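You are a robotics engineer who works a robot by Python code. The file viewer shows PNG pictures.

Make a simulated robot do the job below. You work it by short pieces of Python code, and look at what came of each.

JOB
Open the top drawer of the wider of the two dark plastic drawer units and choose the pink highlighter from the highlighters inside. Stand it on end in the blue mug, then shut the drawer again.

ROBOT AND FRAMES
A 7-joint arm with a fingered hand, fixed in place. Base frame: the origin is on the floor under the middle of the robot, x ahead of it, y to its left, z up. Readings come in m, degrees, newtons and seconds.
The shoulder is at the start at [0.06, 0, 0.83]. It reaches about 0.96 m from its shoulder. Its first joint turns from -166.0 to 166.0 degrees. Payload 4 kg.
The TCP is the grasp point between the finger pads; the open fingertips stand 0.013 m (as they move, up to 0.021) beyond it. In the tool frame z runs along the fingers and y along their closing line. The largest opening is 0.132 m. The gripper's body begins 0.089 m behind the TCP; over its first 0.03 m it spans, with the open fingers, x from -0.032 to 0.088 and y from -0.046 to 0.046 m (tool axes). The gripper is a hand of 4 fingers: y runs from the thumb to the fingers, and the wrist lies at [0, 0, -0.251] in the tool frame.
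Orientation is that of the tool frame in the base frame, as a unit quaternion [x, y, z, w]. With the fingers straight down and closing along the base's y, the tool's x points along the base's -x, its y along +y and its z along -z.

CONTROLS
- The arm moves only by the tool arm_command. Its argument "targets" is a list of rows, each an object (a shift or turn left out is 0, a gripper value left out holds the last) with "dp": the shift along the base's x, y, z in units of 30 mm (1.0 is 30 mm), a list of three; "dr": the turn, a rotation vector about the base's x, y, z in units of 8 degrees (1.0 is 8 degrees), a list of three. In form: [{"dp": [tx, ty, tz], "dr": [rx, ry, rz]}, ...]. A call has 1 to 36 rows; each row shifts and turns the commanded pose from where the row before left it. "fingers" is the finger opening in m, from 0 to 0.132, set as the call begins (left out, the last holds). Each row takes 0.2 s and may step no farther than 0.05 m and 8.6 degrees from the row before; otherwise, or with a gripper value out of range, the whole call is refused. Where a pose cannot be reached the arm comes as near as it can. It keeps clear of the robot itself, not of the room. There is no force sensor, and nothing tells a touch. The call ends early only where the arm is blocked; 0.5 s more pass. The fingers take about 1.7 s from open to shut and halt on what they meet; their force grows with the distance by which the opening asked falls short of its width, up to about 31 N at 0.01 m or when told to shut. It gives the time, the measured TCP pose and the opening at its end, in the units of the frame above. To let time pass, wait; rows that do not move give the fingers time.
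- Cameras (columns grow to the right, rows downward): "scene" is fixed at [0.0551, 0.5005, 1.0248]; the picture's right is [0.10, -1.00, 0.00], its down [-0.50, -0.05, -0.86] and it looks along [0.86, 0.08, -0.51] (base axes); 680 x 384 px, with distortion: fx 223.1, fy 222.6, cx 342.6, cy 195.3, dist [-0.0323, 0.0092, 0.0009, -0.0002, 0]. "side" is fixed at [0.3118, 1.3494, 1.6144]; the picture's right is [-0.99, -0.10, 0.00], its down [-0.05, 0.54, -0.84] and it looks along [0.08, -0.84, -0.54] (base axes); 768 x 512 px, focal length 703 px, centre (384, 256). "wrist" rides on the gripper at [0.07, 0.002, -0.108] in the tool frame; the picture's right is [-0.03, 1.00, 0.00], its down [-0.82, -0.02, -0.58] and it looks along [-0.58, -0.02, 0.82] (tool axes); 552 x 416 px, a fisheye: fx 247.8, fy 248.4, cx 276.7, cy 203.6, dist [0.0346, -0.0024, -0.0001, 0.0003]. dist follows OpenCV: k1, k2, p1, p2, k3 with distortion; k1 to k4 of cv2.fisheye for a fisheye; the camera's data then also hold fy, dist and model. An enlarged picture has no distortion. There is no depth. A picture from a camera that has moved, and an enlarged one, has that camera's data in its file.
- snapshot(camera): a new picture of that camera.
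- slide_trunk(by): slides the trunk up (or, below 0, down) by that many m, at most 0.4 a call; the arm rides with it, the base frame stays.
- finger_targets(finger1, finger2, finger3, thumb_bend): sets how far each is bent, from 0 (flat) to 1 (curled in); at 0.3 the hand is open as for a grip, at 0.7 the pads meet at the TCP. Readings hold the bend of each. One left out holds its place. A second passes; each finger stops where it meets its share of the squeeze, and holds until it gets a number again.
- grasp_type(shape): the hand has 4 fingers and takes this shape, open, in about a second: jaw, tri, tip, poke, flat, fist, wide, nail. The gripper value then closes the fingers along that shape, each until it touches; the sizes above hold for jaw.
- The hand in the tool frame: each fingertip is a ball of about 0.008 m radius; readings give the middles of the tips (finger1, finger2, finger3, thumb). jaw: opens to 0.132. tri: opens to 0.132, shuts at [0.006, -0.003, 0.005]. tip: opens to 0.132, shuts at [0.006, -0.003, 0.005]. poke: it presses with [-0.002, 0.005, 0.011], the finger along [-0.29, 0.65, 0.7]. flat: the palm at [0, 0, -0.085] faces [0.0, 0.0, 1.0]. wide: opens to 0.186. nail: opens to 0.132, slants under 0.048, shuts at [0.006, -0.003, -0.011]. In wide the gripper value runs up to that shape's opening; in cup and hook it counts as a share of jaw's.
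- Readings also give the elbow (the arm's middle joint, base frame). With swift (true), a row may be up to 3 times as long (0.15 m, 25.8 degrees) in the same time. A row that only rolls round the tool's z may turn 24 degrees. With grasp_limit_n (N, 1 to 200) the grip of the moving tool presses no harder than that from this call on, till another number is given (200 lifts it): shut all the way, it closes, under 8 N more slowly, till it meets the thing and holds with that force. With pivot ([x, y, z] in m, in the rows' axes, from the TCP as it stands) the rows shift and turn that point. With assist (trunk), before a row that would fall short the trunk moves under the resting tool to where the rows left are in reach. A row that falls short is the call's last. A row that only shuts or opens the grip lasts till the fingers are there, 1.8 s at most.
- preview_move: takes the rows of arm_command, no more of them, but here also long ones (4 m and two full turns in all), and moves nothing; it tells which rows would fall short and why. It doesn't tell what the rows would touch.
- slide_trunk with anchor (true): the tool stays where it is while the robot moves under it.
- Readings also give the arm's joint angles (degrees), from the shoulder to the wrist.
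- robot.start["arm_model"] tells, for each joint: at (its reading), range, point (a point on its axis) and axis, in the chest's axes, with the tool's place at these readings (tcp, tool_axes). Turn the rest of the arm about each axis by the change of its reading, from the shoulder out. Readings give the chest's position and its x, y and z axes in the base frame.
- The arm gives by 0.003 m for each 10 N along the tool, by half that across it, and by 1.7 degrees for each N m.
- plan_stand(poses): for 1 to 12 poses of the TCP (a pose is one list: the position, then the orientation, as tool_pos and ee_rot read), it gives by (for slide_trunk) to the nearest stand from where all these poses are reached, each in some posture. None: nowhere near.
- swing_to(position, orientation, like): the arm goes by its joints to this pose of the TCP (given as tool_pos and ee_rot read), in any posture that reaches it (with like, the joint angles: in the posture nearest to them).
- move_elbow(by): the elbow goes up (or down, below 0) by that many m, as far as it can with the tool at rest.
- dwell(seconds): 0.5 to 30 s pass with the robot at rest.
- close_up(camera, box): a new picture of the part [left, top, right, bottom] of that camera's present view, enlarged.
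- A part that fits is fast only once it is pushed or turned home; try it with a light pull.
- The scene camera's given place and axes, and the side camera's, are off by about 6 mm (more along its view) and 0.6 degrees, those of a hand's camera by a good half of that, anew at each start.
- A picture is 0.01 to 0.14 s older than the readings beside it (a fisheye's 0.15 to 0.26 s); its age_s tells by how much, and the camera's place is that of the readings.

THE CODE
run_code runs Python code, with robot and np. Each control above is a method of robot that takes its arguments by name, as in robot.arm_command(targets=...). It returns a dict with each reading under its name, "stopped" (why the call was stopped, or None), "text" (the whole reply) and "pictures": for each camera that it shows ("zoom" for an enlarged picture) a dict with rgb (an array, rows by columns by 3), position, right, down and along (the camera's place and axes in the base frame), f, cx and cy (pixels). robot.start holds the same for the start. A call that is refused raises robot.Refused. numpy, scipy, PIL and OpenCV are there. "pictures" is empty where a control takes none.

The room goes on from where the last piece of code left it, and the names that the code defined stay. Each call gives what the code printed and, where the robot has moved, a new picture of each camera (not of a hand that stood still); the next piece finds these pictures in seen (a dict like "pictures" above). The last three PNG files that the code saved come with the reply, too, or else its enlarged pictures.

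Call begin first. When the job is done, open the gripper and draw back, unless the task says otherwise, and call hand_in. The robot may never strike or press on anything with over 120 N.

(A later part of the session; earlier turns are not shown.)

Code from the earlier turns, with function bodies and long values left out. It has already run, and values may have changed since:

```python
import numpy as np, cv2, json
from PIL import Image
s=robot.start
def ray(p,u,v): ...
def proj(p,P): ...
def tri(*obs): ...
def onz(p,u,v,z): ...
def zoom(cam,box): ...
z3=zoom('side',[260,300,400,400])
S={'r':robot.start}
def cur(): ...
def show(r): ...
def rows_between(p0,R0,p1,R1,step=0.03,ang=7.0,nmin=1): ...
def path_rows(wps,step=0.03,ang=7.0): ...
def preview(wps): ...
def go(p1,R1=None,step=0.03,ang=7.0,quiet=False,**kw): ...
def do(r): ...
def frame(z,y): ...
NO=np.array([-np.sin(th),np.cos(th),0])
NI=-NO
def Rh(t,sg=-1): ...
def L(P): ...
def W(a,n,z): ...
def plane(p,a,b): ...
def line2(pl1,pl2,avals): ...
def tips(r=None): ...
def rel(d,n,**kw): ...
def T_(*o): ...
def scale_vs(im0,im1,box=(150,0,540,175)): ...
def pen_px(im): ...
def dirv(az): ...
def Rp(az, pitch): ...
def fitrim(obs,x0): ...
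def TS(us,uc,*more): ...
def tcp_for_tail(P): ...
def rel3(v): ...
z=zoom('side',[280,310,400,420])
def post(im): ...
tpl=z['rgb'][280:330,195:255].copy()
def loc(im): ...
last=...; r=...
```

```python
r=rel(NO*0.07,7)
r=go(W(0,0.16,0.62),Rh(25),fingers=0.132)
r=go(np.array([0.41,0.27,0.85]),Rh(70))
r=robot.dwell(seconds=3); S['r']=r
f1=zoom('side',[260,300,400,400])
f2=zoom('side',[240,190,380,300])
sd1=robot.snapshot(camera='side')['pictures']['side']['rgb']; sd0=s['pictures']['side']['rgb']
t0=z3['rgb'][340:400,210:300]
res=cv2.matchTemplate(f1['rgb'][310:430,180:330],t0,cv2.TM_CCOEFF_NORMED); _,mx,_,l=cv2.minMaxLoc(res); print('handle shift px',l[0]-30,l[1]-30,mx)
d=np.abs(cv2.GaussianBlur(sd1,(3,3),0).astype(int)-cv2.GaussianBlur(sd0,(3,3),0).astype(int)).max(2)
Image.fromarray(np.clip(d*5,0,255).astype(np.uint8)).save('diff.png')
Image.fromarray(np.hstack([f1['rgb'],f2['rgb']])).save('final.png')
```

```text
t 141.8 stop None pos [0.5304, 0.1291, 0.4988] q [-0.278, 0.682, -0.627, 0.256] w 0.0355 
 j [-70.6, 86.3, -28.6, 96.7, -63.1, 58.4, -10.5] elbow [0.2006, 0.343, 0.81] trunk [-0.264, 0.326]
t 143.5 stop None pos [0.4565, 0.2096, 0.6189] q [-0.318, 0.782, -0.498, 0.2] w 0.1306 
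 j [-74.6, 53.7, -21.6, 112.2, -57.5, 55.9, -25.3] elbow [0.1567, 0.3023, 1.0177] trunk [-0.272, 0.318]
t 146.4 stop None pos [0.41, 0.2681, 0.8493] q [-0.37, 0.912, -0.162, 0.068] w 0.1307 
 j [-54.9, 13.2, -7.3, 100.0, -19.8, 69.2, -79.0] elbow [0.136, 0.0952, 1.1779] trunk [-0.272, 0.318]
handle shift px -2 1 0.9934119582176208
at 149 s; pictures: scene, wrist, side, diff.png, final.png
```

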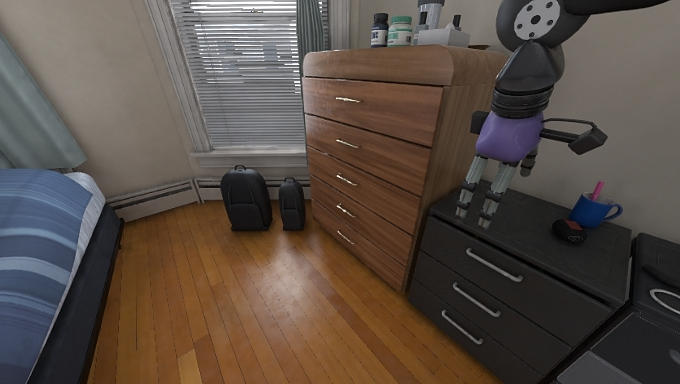

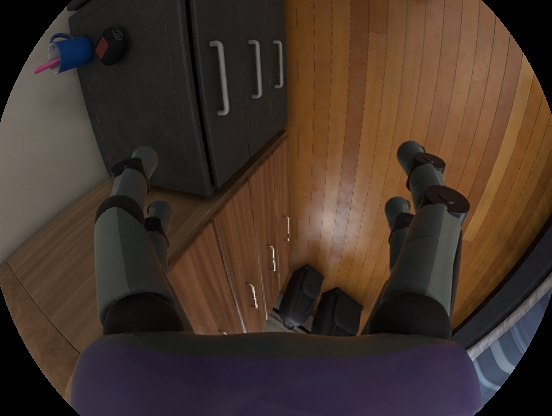

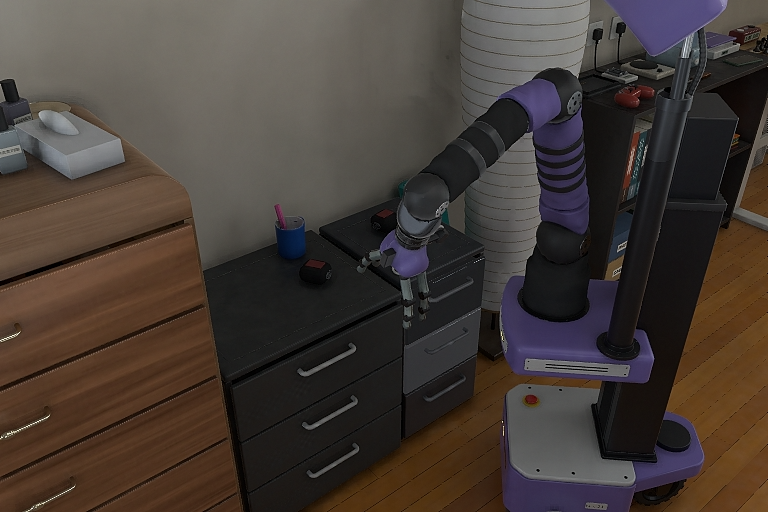

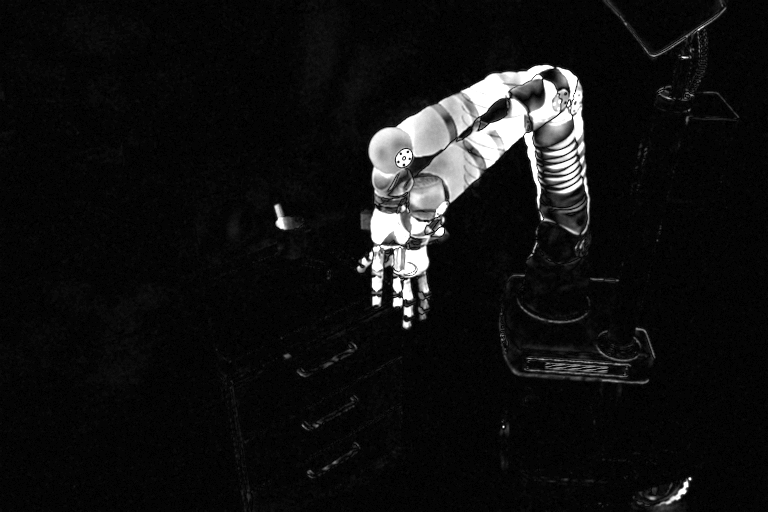

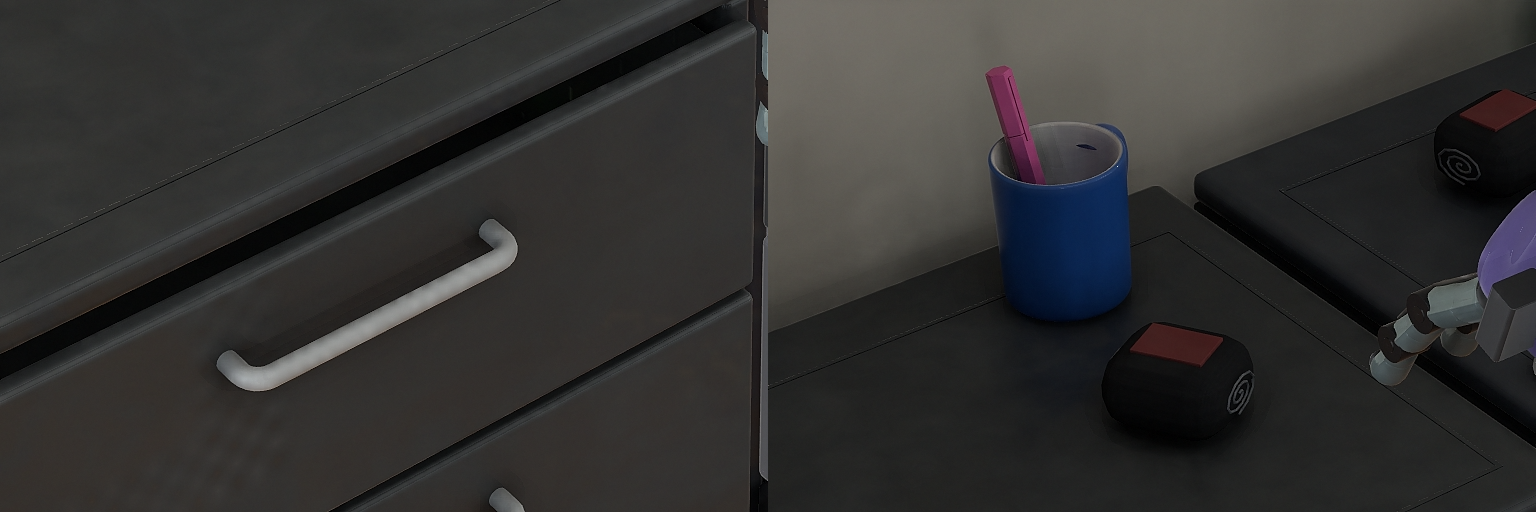

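Request:
hand_in()

```text
Handed in.
```

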